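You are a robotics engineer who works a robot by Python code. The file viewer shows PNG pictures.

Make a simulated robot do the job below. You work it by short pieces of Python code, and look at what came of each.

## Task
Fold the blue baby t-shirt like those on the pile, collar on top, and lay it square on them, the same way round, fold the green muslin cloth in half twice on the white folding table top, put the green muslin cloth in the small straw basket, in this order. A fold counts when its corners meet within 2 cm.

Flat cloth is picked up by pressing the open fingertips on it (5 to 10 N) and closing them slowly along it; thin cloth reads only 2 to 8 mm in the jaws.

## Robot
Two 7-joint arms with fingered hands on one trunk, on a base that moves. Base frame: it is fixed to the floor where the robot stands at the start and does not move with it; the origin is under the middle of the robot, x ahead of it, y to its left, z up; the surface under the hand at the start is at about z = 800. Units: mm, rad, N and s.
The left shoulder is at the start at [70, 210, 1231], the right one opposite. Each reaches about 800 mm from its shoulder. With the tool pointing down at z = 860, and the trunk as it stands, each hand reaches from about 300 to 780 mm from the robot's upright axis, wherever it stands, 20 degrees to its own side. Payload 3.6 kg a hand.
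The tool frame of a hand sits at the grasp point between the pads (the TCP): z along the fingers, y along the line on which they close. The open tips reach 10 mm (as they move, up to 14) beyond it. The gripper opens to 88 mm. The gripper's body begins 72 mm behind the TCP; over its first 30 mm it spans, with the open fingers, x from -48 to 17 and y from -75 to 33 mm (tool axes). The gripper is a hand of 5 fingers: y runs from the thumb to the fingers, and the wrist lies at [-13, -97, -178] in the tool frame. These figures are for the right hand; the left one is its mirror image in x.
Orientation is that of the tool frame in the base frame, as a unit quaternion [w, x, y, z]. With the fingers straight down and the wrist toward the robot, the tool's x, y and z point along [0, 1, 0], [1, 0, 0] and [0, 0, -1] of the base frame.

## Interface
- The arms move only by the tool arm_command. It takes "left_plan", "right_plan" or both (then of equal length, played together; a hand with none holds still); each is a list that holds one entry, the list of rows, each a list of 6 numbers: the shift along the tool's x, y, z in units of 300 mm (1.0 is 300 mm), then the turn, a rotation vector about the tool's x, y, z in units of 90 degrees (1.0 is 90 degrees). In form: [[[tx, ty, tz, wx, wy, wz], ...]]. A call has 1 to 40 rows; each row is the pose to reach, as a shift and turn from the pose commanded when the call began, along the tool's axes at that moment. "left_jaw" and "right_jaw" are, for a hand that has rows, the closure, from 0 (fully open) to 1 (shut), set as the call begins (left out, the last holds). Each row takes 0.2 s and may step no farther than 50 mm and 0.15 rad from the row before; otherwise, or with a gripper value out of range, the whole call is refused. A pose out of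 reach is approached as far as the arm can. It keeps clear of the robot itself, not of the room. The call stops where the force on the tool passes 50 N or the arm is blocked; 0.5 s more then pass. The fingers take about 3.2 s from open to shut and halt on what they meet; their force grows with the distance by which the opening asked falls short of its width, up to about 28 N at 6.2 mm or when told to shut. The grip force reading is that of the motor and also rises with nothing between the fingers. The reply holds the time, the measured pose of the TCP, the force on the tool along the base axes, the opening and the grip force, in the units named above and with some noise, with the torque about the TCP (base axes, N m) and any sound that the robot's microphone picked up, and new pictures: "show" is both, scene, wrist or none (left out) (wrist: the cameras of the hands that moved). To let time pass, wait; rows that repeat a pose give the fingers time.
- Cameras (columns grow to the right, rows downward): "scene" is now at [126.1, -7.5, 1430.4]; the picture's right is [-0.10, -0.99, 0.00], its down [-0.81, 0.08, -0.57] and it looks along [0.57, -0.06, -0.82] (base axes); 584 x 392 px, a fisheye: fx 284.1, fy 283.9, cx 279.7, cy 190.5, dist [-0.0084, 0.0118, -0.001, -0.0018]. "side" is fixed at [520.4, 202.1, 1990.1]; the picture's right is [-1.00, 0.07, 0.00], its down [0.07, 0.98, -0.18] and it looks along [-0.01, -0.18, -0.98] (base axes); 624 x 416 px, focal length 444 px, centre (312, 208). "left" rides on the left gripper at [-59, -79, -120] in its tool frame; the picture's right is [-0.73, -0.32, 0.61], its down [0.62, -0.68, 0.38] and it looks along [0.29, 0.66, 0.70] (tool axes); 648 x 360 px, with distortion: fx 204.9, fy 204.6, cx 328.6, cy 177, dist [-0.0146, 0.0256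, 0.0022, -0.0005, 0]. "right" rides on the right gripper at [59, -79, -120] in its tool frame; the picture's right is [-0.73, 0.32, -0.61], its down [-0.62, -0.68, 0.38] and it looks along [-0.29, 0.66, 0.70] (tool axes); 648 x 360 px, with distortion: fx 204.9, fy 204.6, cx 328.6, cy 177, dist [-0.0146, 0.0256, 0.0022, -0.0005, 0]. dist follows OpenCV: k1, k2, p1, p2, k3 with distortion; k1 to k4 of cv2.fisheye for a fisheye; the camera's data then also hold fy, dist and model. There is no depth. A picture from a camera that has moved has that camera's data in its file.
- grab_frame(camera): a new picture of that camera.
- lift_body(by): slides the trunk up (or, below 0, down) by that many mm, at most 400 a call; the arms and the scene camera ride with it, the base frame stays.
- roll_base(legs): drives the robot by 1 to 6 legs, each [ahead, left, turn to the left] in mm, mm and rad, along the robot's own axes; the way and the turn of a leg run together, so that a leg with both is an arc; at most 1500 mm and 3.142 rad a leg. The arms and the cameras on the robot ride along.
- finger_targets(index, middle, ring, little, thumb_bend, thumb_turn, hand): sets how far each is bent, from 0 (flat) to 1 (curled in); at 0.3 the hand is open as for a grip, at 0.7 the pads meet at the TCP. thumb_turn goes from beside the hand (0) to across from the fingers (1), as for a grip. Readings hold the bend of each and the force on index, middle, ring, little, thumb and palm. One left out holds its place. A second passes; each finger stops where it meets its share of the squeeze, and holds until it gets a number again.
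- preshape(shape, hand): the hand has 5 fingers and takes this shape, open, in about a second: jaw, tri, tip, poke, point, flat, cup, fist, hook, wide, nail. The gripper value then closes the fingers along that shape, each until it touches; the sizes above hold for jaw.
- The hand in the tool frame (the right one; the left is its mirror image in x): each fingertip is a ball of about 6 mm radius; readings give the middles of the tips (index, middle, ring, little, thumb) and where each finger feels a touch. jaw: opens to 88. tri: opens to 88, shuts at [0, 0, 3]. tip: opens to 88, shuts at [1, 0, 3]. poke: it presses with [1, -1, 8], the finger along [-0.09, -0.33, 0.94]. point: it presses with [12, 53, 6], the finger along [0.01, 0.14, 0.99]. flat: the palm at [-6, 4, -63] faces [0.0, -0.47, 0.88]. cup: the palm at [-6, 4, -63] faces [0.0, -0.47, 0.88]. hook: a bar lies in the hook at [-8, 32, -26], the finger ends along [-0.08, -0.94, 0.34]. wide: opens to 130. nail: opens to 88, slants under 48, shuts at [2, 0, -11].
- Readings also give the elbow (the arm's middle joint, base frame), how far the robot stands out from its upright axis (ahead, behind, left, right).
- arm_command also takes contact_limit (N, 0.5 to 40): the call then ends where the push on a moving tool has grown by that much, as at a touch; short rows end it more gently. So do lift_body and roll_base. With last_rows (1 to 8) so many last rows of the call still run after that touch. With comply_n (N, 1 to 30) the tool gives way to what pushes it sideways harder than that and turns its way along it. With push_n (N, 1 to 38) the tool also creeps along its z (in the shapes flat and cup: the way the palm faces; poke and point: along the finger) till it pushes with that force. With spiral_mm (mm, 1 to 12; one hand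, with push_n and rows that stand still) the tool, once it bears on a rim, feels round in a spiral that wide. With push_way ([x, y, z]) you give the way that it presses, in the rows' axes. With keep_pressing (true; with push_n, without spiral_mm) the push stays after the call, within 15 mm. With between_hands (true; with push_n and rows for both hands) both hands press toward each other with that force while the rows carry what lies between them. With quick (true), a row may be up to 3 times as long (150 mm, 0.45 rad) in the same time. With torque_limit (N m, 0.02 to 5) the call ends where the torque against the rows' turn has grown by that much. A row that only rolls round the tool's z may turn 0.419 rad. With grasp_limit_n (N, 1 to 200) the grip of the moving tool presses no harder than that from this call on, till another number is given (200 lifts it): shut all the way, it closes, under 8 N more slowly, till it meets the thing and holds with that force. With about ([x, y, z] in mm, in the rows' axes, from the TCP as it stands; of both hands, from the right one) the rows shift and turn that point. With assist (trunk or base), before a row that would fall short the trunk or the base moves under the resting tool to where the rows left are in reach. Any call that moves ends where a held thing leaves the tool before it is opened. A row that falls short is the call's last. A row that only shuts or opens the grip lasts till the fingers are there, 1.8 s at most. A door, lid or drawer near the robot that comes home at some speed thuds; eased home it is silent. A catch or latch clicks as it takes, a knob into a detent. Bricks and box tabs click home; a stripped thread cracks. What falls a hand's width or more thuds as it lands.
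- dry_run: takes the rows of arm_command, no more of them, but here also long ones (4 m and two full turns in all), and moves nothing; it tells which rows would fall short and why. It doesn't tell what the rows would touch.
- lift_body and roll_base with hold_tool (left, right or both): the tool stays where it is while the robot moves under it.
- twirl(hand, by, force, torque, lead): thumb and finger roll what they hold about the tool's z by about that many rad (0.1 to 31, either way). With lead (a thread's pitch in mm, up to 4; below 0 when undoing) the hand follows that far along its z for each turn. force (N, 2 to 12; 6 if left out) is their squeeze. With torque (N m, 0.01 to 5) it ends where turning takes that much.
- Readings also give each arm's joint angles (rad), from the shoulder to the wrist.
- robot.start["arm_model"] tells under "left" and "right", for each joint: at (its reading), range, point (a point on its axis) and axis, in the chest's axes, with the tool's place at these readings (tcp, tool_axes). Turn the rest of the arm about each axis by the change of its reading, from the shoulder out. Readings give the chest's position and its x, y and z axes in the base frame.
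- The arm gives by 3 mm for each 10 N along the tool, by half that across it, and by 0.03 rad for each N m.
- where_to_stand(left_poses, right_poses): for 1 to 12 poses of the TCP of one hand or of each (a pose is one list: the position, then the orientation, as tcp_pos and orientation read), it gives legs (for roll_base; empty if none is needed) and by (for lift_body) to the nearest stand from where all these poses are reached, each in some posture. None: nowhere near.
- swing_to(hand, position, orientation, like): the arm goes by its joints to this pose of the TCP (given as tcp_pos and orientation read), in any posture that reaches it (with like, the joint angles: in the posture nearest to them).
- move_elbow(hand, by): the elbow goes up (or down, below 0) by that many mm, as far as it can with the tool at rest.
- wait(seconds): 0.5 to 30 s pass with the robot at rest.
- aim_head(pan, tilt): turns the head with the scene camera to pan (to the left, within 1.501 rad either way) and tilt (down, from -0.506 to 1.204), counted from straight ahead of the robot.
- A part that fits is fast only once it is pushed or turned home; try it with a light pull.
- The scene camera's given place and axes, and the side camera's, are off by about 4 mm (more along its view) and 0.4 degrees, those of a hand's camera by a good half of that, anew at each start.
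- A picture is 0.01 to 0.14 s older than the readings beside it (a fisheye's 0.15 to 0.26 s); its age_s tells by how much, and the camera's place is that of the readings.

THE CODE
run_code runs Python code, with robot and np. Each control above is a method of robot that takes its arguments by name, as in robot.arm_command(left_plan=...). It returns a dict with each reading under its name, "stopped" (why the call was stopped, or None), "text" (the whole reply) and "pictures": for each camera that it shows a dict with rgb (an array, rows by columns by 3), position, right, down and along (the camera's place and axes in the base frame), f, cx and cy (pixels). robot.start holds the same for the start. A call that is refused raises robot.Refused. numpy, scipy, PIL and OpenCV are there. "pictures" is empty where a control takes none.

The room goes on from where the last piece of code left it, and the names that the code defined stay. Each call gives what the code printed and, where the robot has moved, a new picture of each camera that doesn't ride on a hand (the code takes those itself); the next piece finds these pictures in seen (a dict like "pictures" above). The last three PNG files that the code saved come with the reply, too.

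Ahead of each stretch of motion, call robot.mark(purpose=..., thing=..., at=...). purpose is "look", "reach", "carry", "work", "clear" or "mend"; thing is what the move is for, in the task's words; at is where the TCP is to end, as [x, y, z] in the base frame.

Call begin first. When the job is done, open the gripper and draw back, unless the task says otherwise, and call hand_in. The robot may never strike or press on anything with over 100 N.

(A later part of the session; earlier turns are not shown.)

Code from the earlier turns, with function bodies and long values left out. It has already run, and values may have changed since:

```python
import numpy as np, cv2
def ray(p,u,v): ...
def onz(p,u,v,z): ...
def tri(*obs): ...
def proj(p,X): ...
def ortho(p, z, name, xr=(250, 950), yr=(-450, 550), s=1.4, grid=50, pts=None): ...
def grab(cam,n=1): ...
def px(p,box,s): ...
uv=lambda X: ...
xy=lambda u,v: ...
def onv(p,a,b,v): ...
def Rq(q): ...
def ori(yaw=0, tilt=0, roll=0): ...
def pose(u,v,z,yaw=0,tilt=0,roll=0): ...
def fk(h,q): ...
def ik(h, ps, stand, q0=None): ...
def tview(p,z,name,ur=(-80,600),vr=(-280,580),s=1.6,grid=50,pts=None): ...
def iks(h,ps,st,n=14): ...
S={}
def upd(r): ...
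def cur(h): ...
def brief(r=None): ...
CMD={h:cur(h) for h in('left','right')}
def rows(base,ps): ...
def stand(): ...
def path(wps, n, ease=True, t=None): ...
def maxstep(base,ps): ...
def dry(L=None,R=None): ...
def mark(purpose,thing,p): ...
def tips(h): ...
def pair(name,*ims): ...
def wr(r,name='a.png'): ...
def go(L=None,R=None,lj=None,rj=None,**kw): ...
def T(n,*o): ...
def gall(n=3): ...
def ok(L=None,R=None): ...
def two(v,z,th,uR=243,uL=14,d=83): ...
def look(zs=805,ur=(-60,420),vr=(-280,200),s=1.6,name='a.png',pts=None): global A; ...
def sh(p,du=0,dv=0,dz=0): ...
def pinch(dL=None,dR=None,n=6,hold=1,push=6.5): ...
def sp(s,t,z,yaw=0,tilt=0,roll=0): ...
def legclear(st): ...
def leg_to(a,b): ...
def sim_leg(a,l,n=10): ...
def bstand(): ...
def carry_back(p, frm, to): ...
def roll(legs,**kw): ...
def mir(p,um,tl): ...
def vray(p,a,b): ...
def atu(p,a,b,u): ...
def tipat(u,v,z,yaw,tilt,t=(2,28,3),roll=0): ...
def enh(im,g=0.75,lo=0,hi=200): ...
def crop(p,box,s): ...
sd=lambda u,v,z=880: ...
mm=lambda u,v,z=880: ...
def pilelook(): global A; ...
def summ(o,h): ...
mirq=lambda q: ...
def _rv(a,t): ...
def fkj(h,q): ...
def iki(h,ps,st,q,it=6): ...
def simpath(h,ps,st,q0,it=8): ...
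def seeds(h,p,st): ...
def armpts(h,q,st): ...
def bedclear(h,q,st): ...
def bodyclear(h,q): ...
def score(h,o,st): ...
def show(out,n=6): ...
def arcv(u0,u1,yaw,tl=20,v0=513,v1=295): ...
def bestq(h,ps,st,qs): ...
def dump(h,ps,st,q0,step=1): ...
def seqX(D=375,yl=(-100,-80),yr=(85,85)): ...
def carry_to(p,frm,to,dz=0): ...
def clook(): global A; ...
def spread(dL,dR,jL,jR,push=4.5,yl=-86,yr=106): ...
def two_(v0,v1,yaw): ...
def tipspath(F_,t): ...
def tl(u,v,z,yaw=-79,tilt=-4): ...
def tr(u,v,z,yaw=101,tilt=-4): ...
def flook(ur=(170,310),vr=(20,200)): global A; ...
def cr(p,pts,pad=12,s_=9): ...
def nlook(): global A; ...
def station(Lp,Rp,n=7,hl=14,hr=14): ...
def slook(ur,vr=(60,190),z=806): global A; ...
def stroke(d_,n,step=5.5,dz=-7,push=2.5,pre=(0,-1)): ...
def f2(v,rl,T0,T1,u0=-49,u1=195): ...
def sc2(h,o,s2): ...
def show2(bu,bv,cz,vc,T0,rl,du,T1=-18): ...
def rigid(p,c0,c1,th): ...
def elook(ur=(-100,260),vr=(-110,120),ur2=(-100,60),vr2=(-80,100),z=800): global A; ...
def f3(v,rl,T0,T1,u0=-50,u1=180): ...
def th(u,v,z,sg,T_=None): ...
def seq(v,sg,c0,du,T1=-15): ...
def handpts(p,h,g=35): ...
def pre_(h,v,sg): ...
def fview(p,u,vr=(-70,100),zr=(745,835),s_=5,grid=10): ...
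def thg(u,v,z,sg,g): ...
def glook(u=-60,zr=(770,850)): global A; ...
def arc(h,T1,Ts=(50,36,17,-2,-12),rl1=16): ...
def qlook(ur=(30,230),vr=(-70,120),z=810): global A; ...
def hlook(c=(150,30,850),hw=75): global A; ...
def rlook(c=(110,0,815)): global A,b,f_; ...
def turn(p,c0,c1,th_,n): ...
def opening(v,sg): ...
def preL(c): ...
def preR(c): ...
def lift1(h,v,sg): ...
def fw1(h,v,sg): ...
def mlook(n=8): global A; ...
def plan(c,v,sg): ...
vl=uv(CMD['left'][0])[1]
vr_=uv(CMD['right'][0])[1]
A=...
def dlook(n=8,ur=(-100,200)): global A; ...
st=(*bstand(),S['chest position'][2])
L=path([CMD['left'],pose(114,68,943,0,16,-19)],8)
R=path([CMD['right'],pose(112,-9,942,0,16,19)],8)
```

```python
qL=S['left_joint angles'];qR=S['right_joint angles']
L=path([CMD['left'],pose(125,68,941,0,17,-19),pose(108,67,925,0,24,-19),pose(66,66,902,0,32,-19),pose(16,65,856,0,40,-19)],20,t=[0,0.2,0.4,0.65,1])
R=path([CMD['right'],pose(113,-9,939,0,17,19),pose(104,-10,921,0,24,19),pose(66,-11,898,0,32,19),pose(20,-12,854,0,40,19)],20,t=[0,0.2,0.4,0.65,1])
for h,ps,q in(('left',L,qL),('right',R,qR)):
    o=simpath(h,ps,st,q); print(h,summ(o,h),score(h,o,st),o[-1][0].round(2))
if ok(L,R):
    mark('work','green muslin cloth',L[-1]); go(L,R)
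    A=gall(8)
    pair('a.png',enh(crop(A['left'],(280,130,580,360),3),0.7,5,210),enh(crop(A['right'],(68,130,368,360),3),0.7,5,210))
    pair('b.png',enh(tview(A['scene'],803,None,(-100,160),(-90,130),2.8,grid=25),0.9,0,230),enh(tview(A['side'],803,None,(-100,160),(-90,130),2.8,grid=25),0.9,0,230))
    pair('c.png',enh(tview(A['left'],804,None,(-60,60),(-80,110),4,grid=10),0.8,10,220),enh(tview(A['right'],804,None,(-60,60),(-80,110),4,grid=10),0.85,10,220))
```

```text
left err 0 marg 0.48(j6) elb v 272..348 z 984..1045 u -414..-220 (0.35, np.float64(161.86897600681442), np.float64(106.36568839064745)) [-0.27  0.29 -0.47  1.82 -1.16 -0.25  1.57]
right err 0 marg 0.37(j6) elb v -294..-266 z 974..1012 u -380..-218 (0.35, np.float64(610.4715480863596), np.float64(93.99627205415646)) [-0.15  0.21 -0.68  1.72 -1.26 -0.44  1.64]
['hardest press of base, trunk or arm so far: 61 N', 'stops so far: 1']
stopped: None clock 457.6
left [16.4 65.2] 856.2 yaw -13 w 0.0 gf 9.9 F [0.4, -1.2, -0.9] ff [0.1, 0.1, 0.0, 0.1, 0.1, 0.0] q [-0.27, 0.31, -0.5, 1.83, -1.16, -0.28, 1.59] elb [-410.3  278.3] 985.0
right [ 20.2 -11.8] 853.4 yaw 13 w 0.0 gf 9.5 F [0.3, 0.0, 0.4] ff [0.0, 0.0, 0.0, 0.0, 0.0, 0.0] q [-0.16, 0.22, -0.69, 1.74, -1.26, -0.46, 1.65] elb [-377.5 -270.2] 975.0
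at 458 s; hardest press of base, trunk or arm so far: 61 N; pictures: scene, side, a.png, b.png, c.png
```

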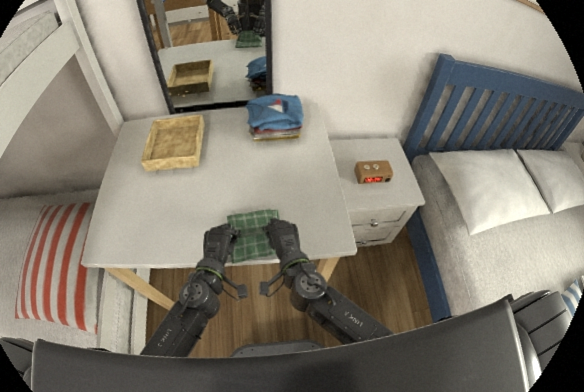

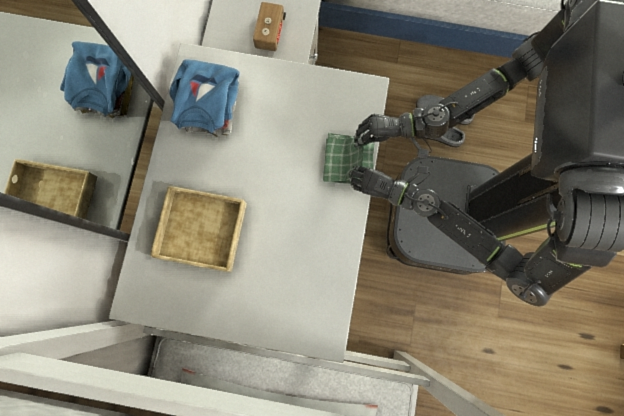

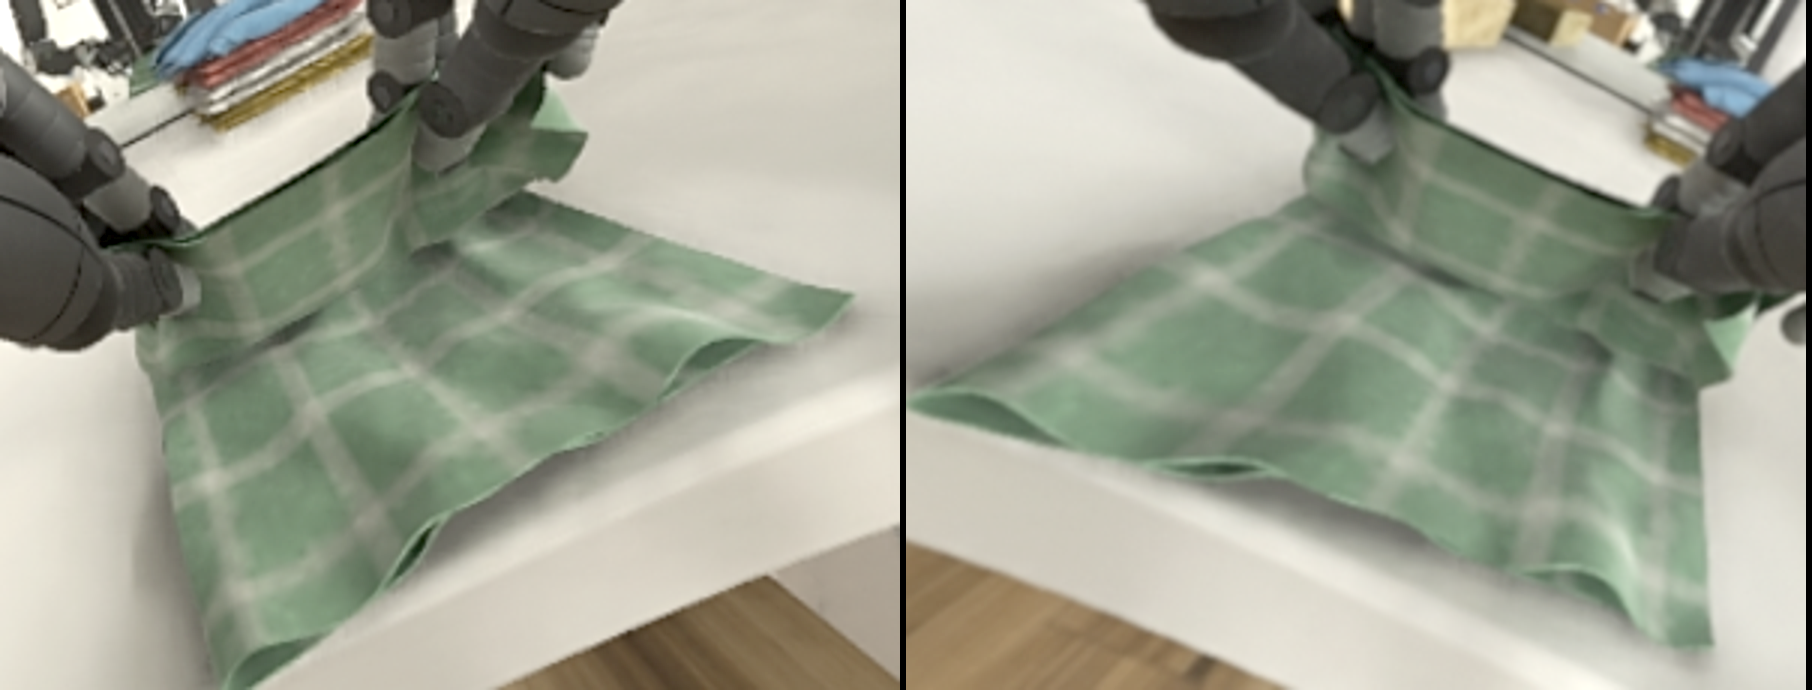

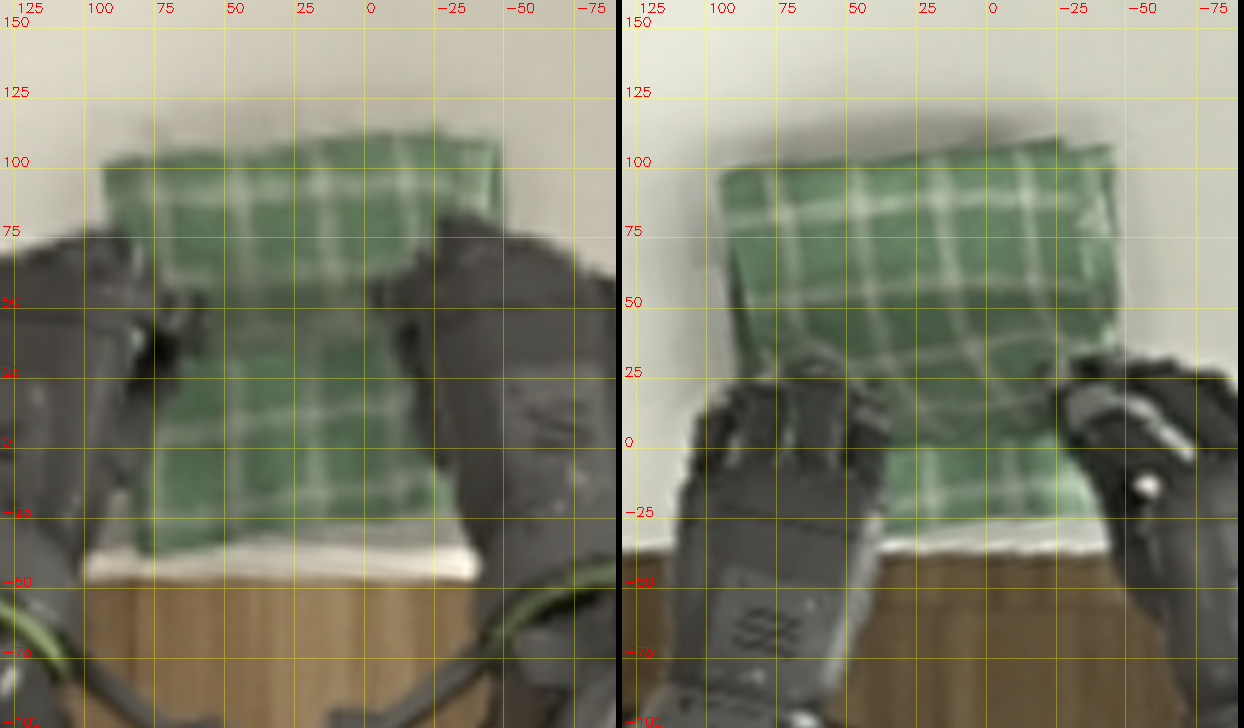

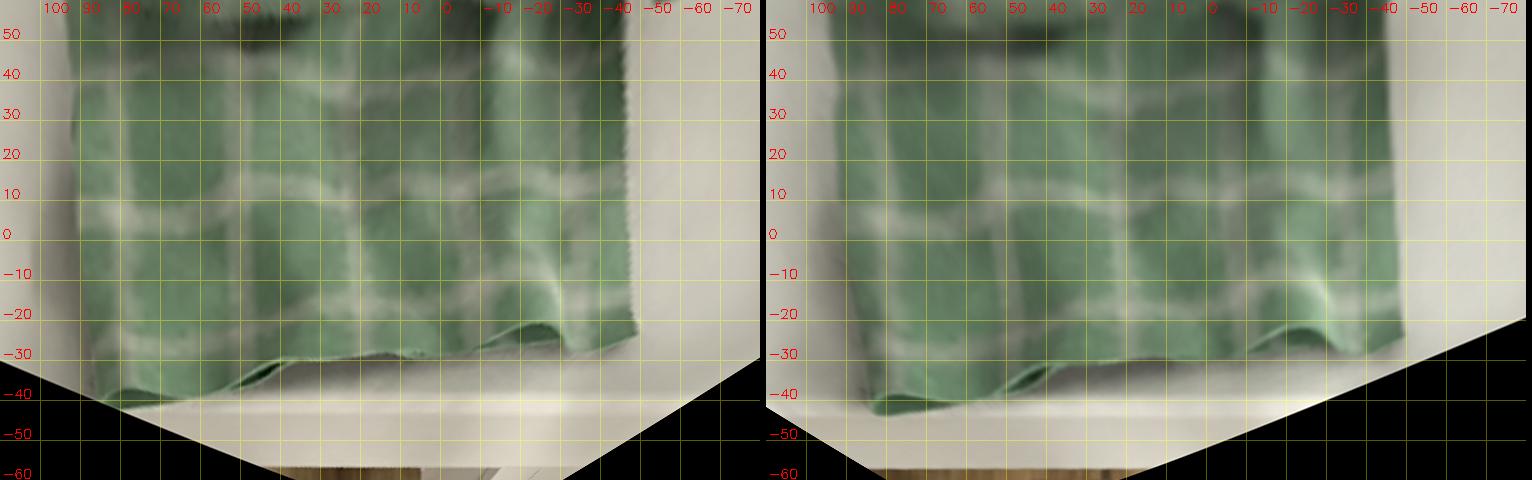

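```python
A=gall(12)
bl=(410,135,580,270); br=(270,180,390,355)
pair('a.png',enh(crop(A['left'],bl,6),0.6,5,200),enh(crop(A['right'],br,6),0.6,5,200))
fl=px(A['left'],bl,6); fr=px(A['right'],br,6)
bl2=(290,170,400,360); br2=(60,130,240,300)
pair('b.png',enh(crop(A['left'],bl2,5),0.6,5,200),enh(crop(A['right'],br2,5),0.6,5,200))
fl2=px(A['left'],bl2,5); fr2=px(A['right'],br2,5)
pair('c.png',fview(A['left'],8,(-70,110),(795,880),4),fview(A['right'],8,(-70,110),(795,880),4))
```

```text
at 458 s; hardest press of base, trunk or arm so far: 61 N; pictures: a.png, b.png, c.png
```

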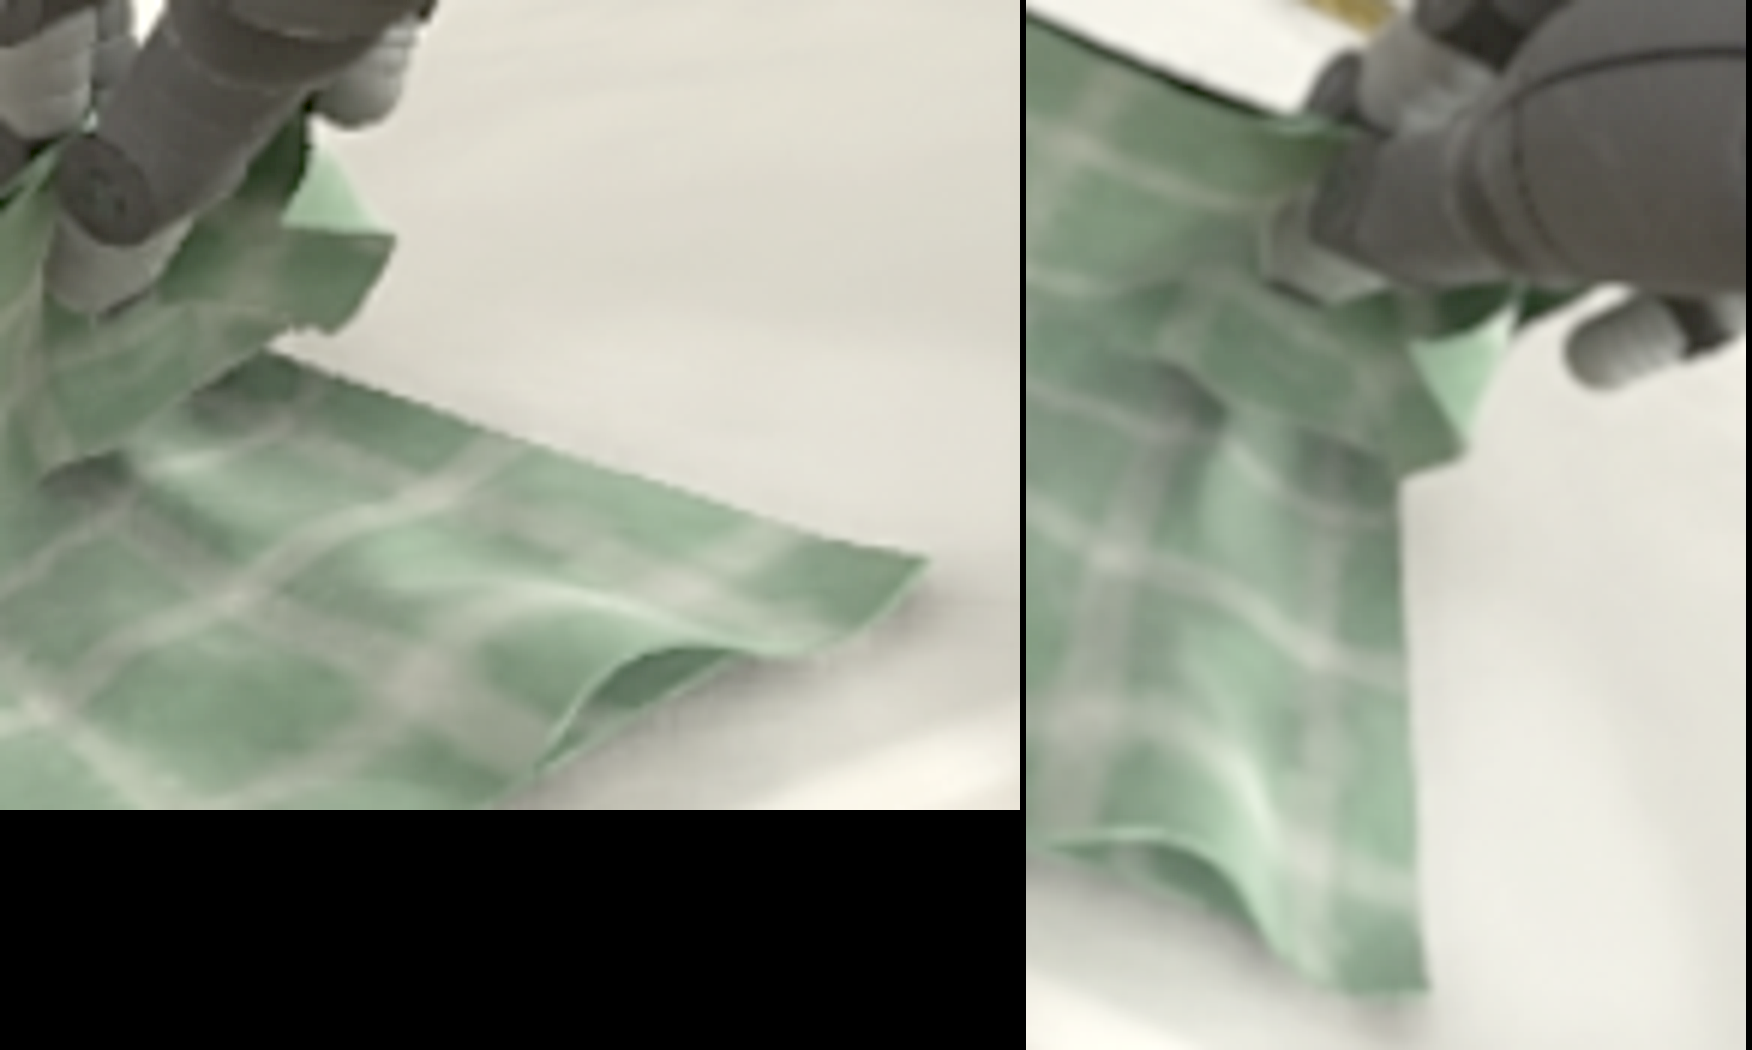

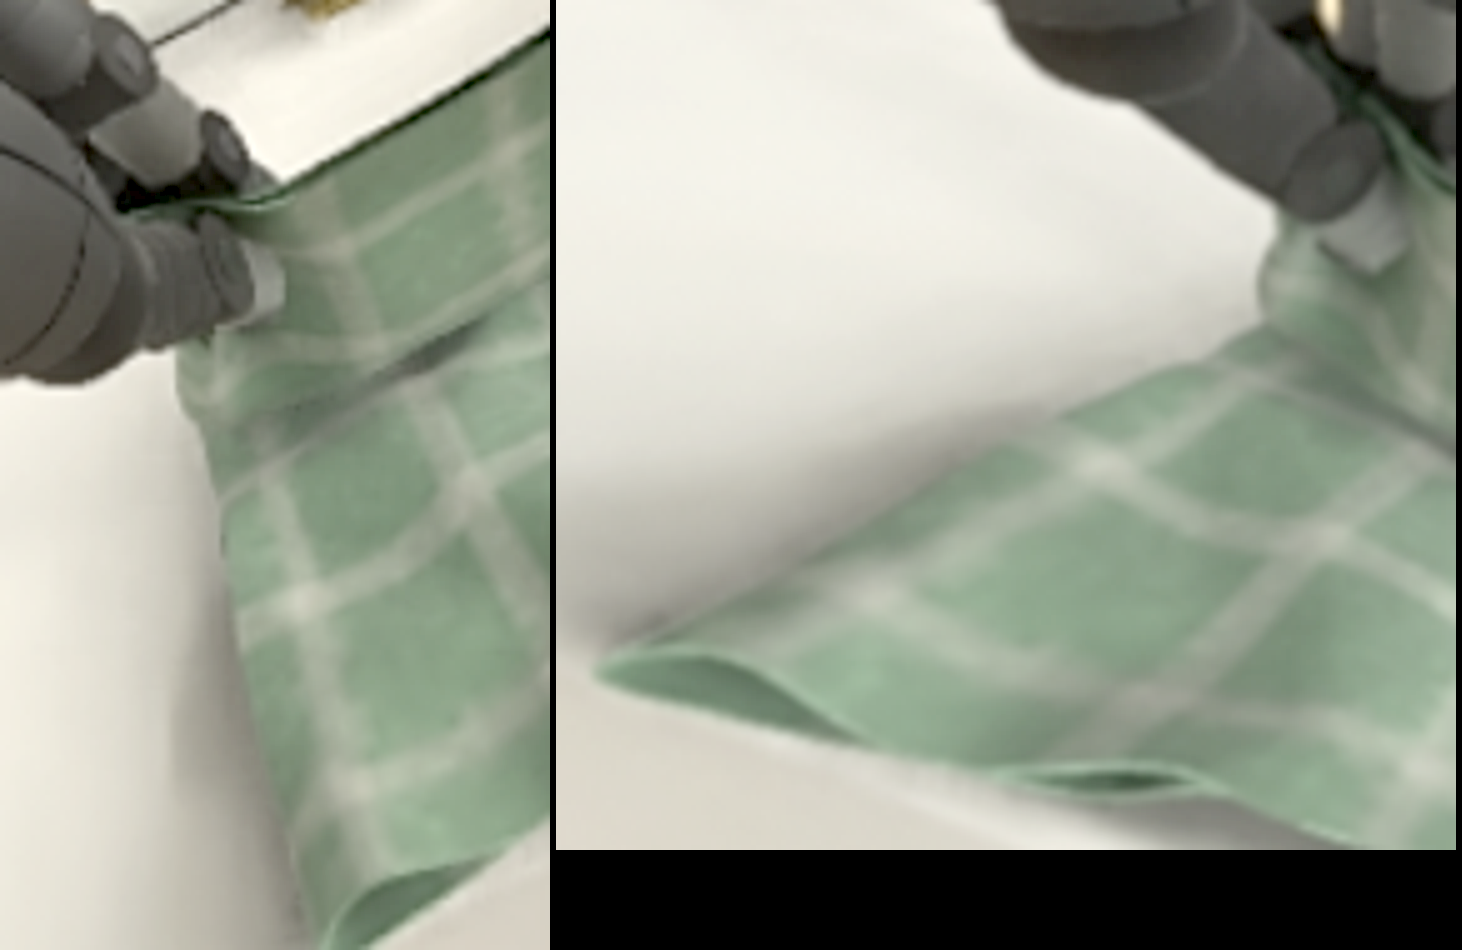

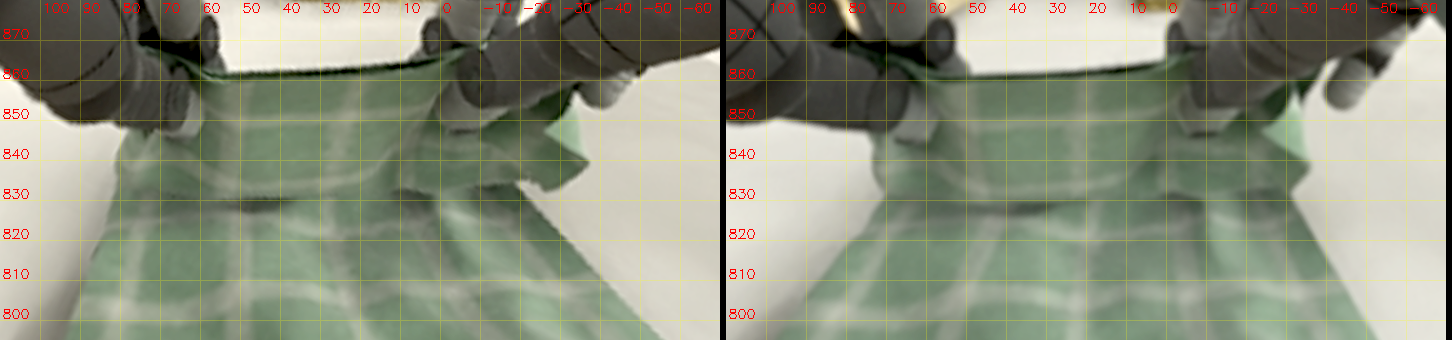

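```python
T('A',fl(283,228),fr(386,342));T('B',fl(395,238),fr(439,443));T('C',fl(315,145),fr(489,305));T('D',fl(335,335),fr(376,480))
T('bottom corner',fl(930,560),fr(404,990)); T('bottom loop',fl2(320,948),fr2(595-556,675))
T('top loop',fl2(118,208),fr2(1305-556,48))
print(tips('left'),tips('right'))
```

```text
A [  2.3 -22.8] 849.6 [0.4, 0.4]
B [  2.5 -33.7] 842.1 [0.1, 0.1]
C [  5.8 -31.5] 856.4 [1.6, 1.6]
D [ 25.3 -35.9] 822.4 [0.1, 0.1]
bottom corner [-22.7 -50.3] 802.8 [0.0, 0.0]
bottom loop [-39.6  85.8] 801.2 [1.2, 1.2]
top loop [-3.3 73. ] 872.1 [0.8, 0.8]
[[ 19.   58.6 856.8]
 [ 21.6  72.2 851. ]
 [ 21.2  86.2 849.1]
 [ 18.  103.1 854.6]
 [ 12.9  65.1 849.2]] [[ 25.1  -4.  855.3]
 [ 27.8 -19.  850.1]
 [ 23.4 -33.6 846.1]
 [ 22.4 -49.1 851.2]
 [ 19.  -10.4 847.9]]
at 458 s; hardest press of base, trunk or arm so far: 61 N; pictures: none, as the robot has not moved
```

```python
qL=S['left_joint angles'];qR=S['right_joint angles']
L=path([CMD['left'],pose(-7,65.5,842,0,53,-20)],5); R=path([CMD['right'],pose(4,-11.5,840,0,53,20)],5)
for h,ps,q in(('left',L,qL),('right',R,qR)):
    o=simpath(h,ps,st,q); print(h,summ(o,h),score(h,o,st),o[-1][0].round(2))
def clook(n=10):
    global A,fl,fr
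    A=gall(n)
    bl=(380,120,600,280); br=(230,150,400,340)
    pair('a.png',enh(crop(A['left'],bl,5),0.55,5,200),enh(crop(A['right'],br,4),0.55,5,200))
    fl=px(A['left'],bl,5); fr=px(A['right'],br,4)
    pair('b.png',enh(tview(A['scene'],803,None,(-80,130),(-90,130),3,grid=25),0.9,0,230),enh(tview(A['side'],803,None,(-80,130),(-90,130),3,grid=25),0.9,0,230))
if ok(L,R):
    mark('work','green muslin cloth',L[-1]); go(L,R); clook(); print(tips('right'))
```

```text
left err 0 marg 0.49(j7) elb v 248..313 z 982..994 u -430..-390 (0.35, np.float64(188.12616658980687), np.float64(90.37495655560909)) [-0.19  0.44 -0.75  1.64 -2.02 -0.61  2.51]
right err 0 marg 0.60(j2) elb v -283..-265 z 974..976 u -385..-366 (0.35, np.float64(618.4118521881812), np.float64(93.1211179108684)) [-0.1   0.27 -0.84  1.53 -1.95 -0.65  2.35]
['hardest press of base, trunk or arm so far: 61 N', 'stops so far: 1']
stopped: None clock 459.1
left [-6.4 65.4] 841.8 yaw -16 w 0.0 gf 10.5 F [0.4, -1.3, -0.3] ff [0.1, 0.0, 0.1, 0.1, 0.1, 0.0] q [-0.22, 0.41, -0.7, 1.65, -2.09, -0.57, 2.54] elb [-398.4  305. ] 991.0
right [  4.5 -11.4] 839.8 yaw 16 w 0.0 gf 10.3 F [0.0, 0.7, 0.7] ff [0.1, 0.0, 0.0, 0.0, 0.0, 0.0] q [-0.1, 0.28, -0.86, 1.54, -1.94, -0.67, 2.34] elb [-362.2 -286. ] 977.0
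[[  8.7  -3.6 842.9]
 [ 12.7 -18.5 838.3]
 [  9.6 -33.1 833.2]
 [  7.7 -48.6 837.7]
 [  4.6 -10.  834.2]]
at 459 s; hardest press of base, trunk or arm so far: 61 N; pictures: scene, side, a.png, b.png
```

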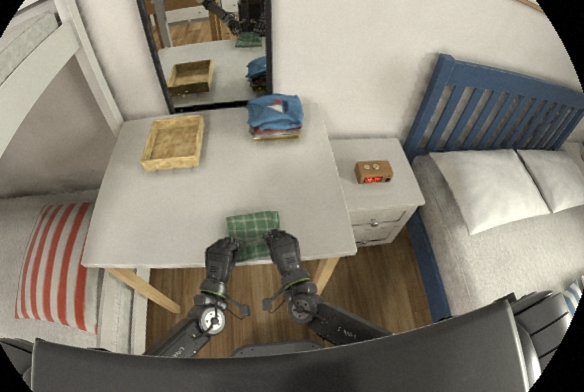

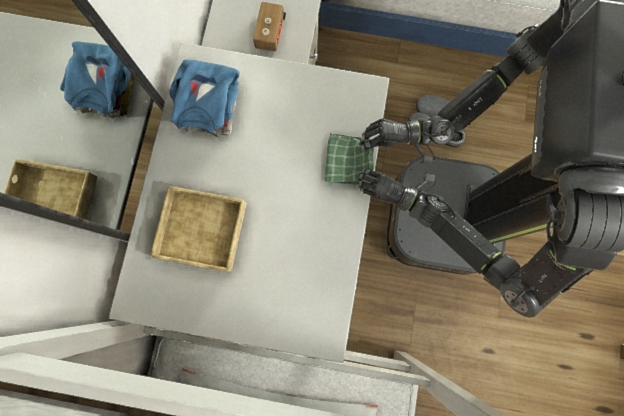

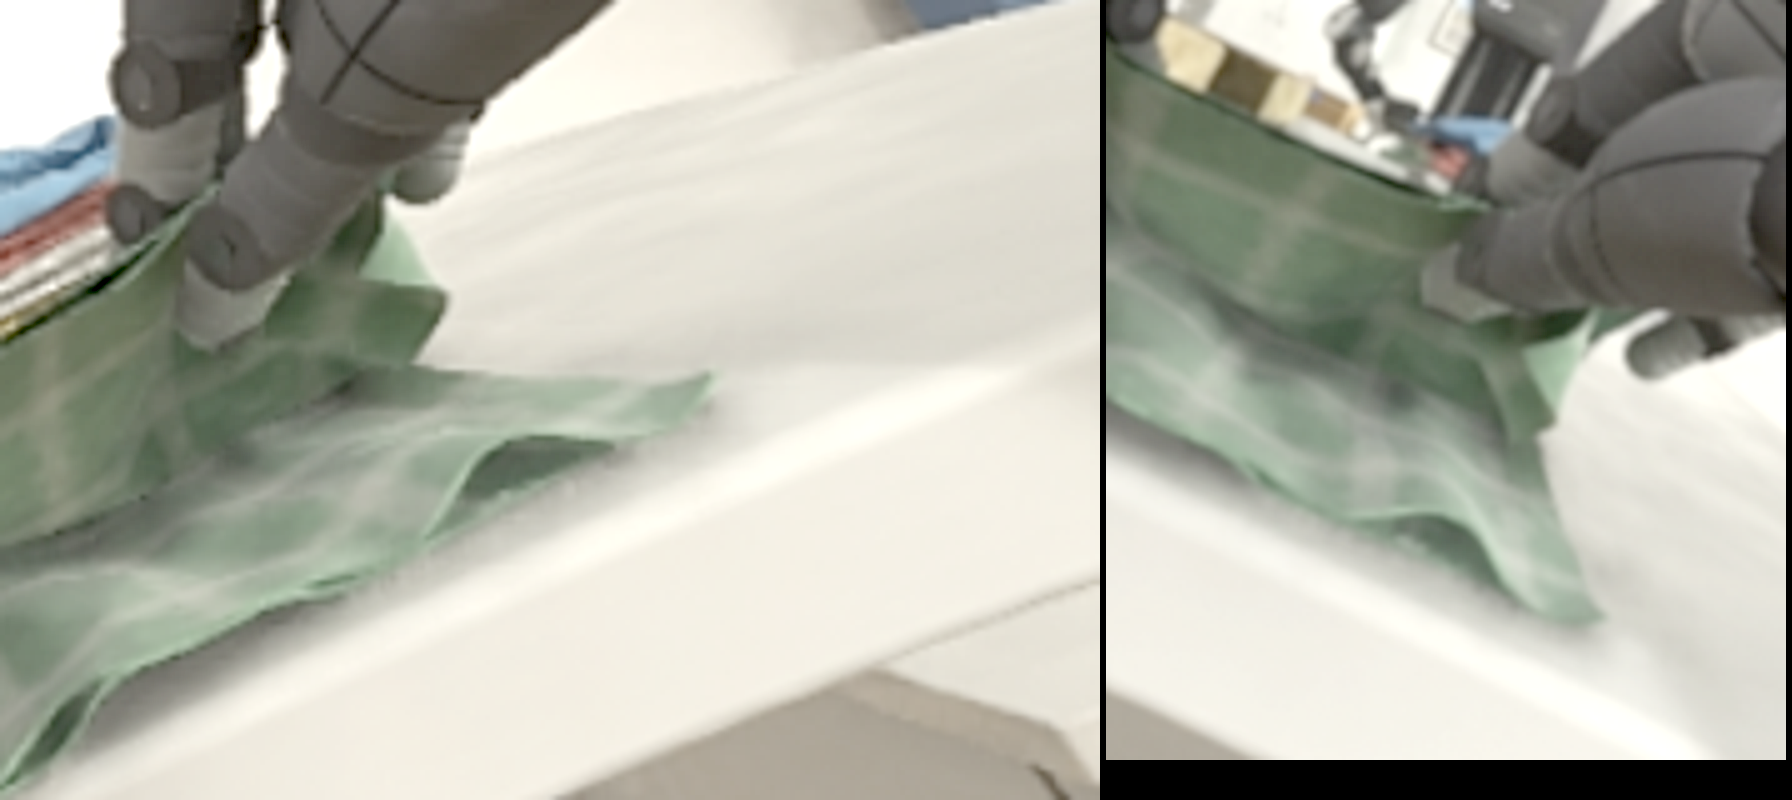

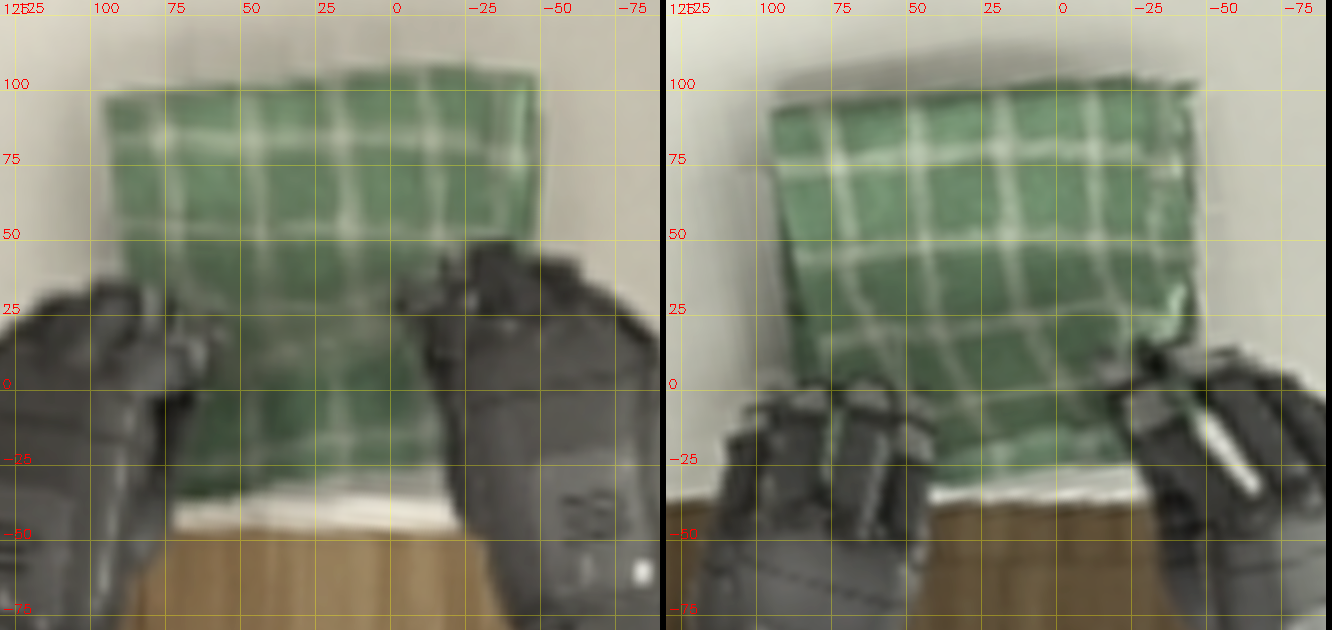

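```python
c=CMD['right']
R=[c]+path([c,sh(c,1,-25,-1)],9)
mark('mend','green muslin cloth',R[-1]); go(None,R,None,0.94); clook(); print(tips('right'))
```

```text
['hardest press of base, trunk or arm so far: 61 N', 'stops so far: 1']
stopped: None clock 462.2
left [-6.7 65.3] 841.8 yaw -16 w 0.0 gf 9.8 F [0.4, -1.4, -0.4] ff [0.0, 0.0, 0.1, 0.0, 0.0, 0.0] q [-0.22, 0.41, -0.7, 1.65, -2.09, -0.57, 2.54] elb [-398.4  305. ] 991.0
right [  6.  -36.4] 838.8 yaw 16 w 6.8 gf 0.1 F [-0.3, 0.7, 0.8] ff [0.1, 0.1, 0.0, 0.1, 0.0, 0.0] q [-0.1, 0.35, -0.85, 1.57, -1.93, -0.67, 2.39] elb [-361.2 -306.4] 982.0
[[ 13.1 -31.  844.4]
 [ 16.5 -43.4 842. ]
 [ 17.9 -57.9 841.1]
 [ 14.8 -74.  844.9]
 [  0.7 -36.  829.2]]
at 462 s; hardest press of base, trunk or arm so far: 61 N; pictures: scene, side, a.png, b.png
```

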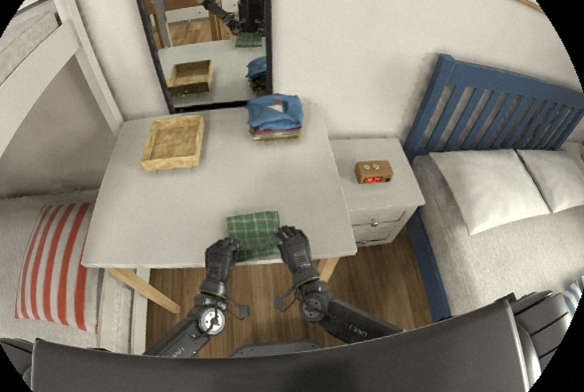

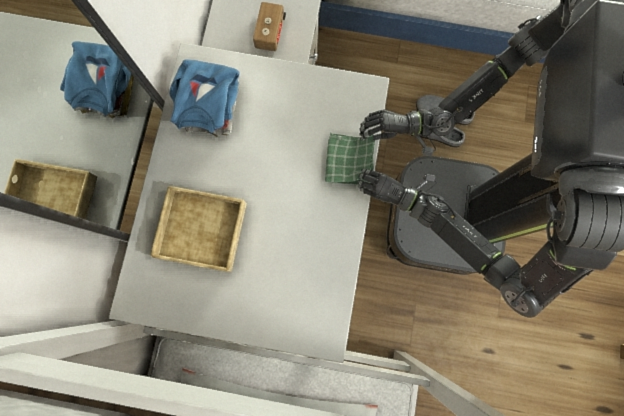

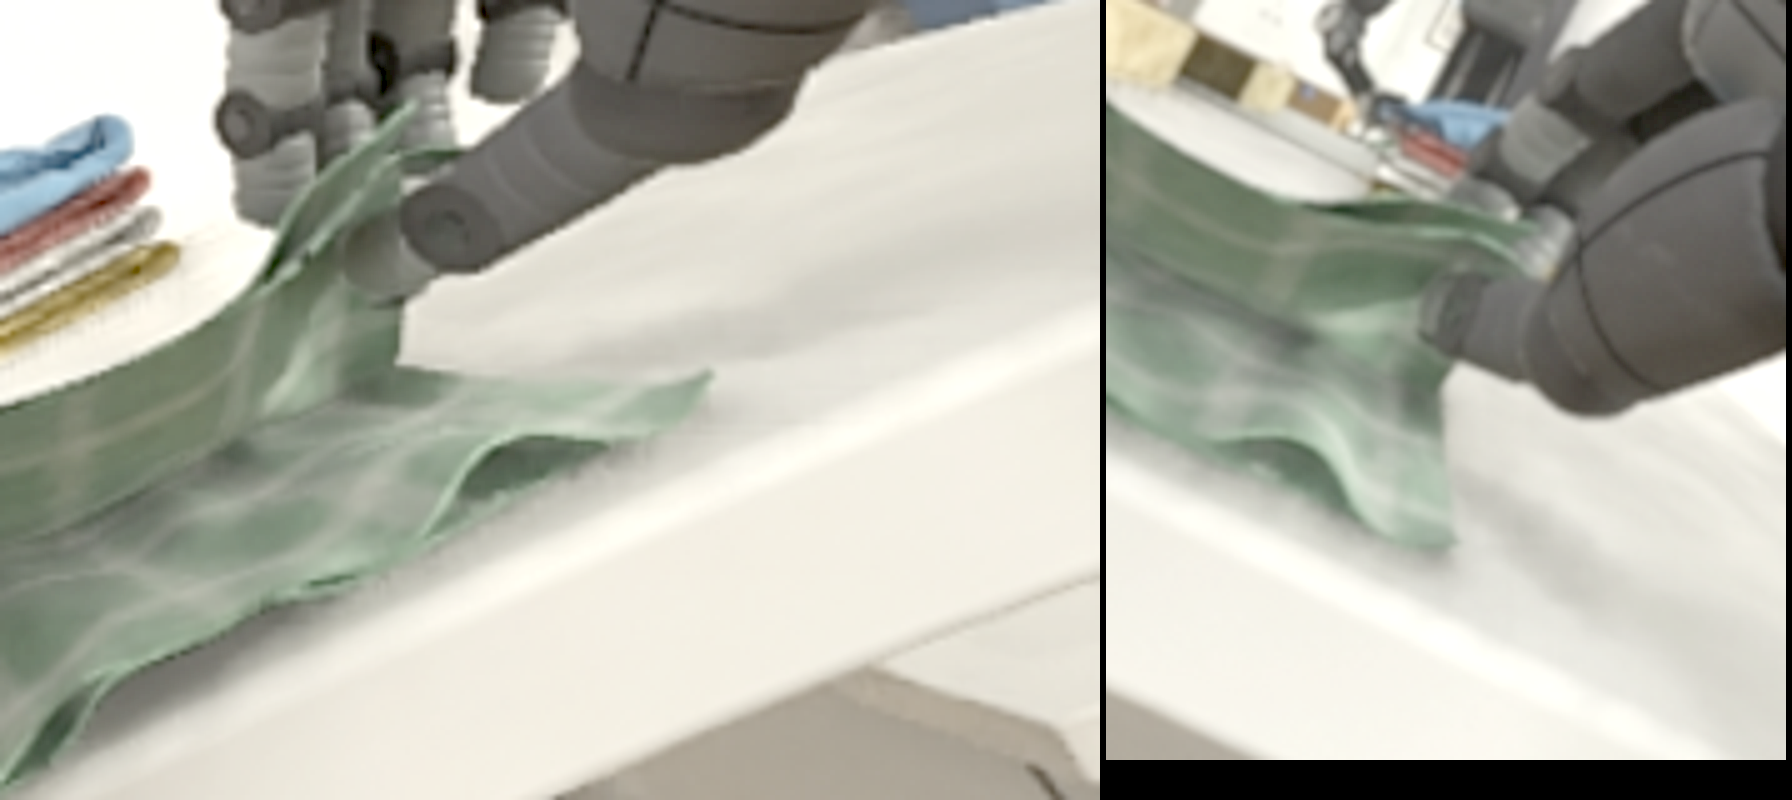

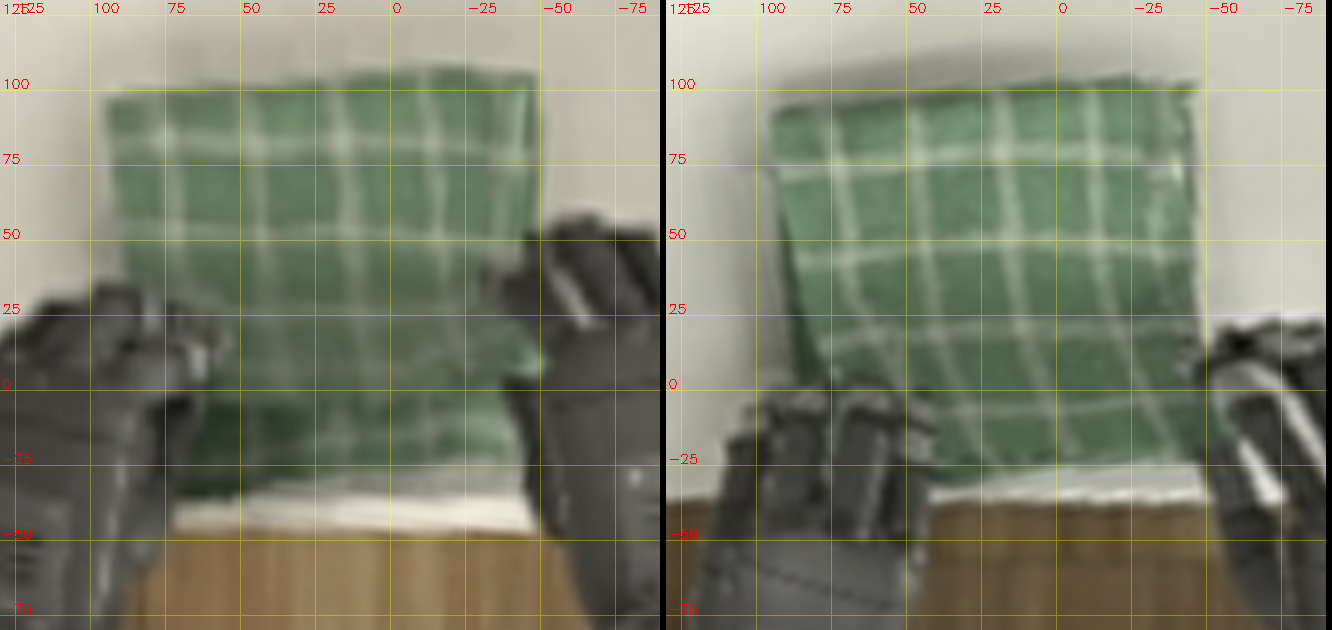

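```python
c=CMD['right']
go(None,path([c,sh(c,-2,0,-1)],3,ease=False),None,1,grasp_limit_n=10)
L=path([CMD['left'],pose(-17,66,827,0,53,-20)],5); R=path([CMD['right'],pose(-5,-37,825,0,53,20)],5)
if ok(L,R):
    mark('work','green muslin cloth',L[-1]); go(L,R); clook(); print(tips('left'),tips('right'))
    pair('c.png',fview(A['left'],-28,(-70,110),(785,850),4),fview(A['right'],-28,(-70,110),(785,850),4))
```

```text
['hardest press of base, trunk or arm so far: 61 N', 'stops so far: 1']
stopped: None clock 463.6
left [-6.8 65.3] 841.8 yaw -16 w 0.0 gf 10.7 F [0.0, -1.3, -0.4] ff [0.0, 0.1, 0.0, 0.0, 0.0, 0.0] q [-0.22, 0.41, -0.7, 1.65, -2.09, -0.57, 2.54] elb [-398.4  305. ] 991.0
right [  3.8 -37. ] 837.9 yaw 16 w 0.0 gf 9.7 F [-0.1, 0.8, 0.6] ff [0.0, 0.0, 0.0, 0.0, 0.0, 0.1] q [-0.11, 0.35, -0.85, 1.57, -1.93, -0.68, 2.39] elb [-363.1 -306.9] 982.0
['hardest press of base, trunk or arm so far: 61 N', 'stops so far: 1']
stopped: None clock 465.1
left [-16.4  65.2] 827.0 yaw -16 w 0.0 gf 10.2 F [0.3, -1.6, -0.2] ff [0.0, 0.1, 0.1, 0.0, 0.0, 0.1] q [-0.22, 0.42, -0.74, 1.6, -2.12, -0.63, 2.59] elb [-397.7  306.2] 992.0
right [ -4.1 -37.4] 824.8 yaw 16 w 0.0 gf 10.1 F [-0.2, 0.8, 1.1] ff [0.0, 0.0, 0.0, 0.0, 0.0, 0.1] q [-0.1, 0.35, -0.88, 1.52, -1.97, -0.72, 2.44] elb [-362.1 -306.6] 982.0
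[[-14.   58.6 828.3]
 [-10.   72.8 823.6]
 [-10.   86.1 820.7]
 [-14.1 103.  825. ]
 [-18.3  64.9 819.4]] [[ -3.5 -27.3 826.3]
 [  3.3 -43.9 822. ]
 [  0.7 -59.9 818.3]
 [ -1.3 -74.8 822.9]
 [ -3.6 -37.7 819.3]]
at 465 s; hardest press of base, trunk or arm so far: 61 N; pictures: scene, side, a.png, b.png, c.png
```

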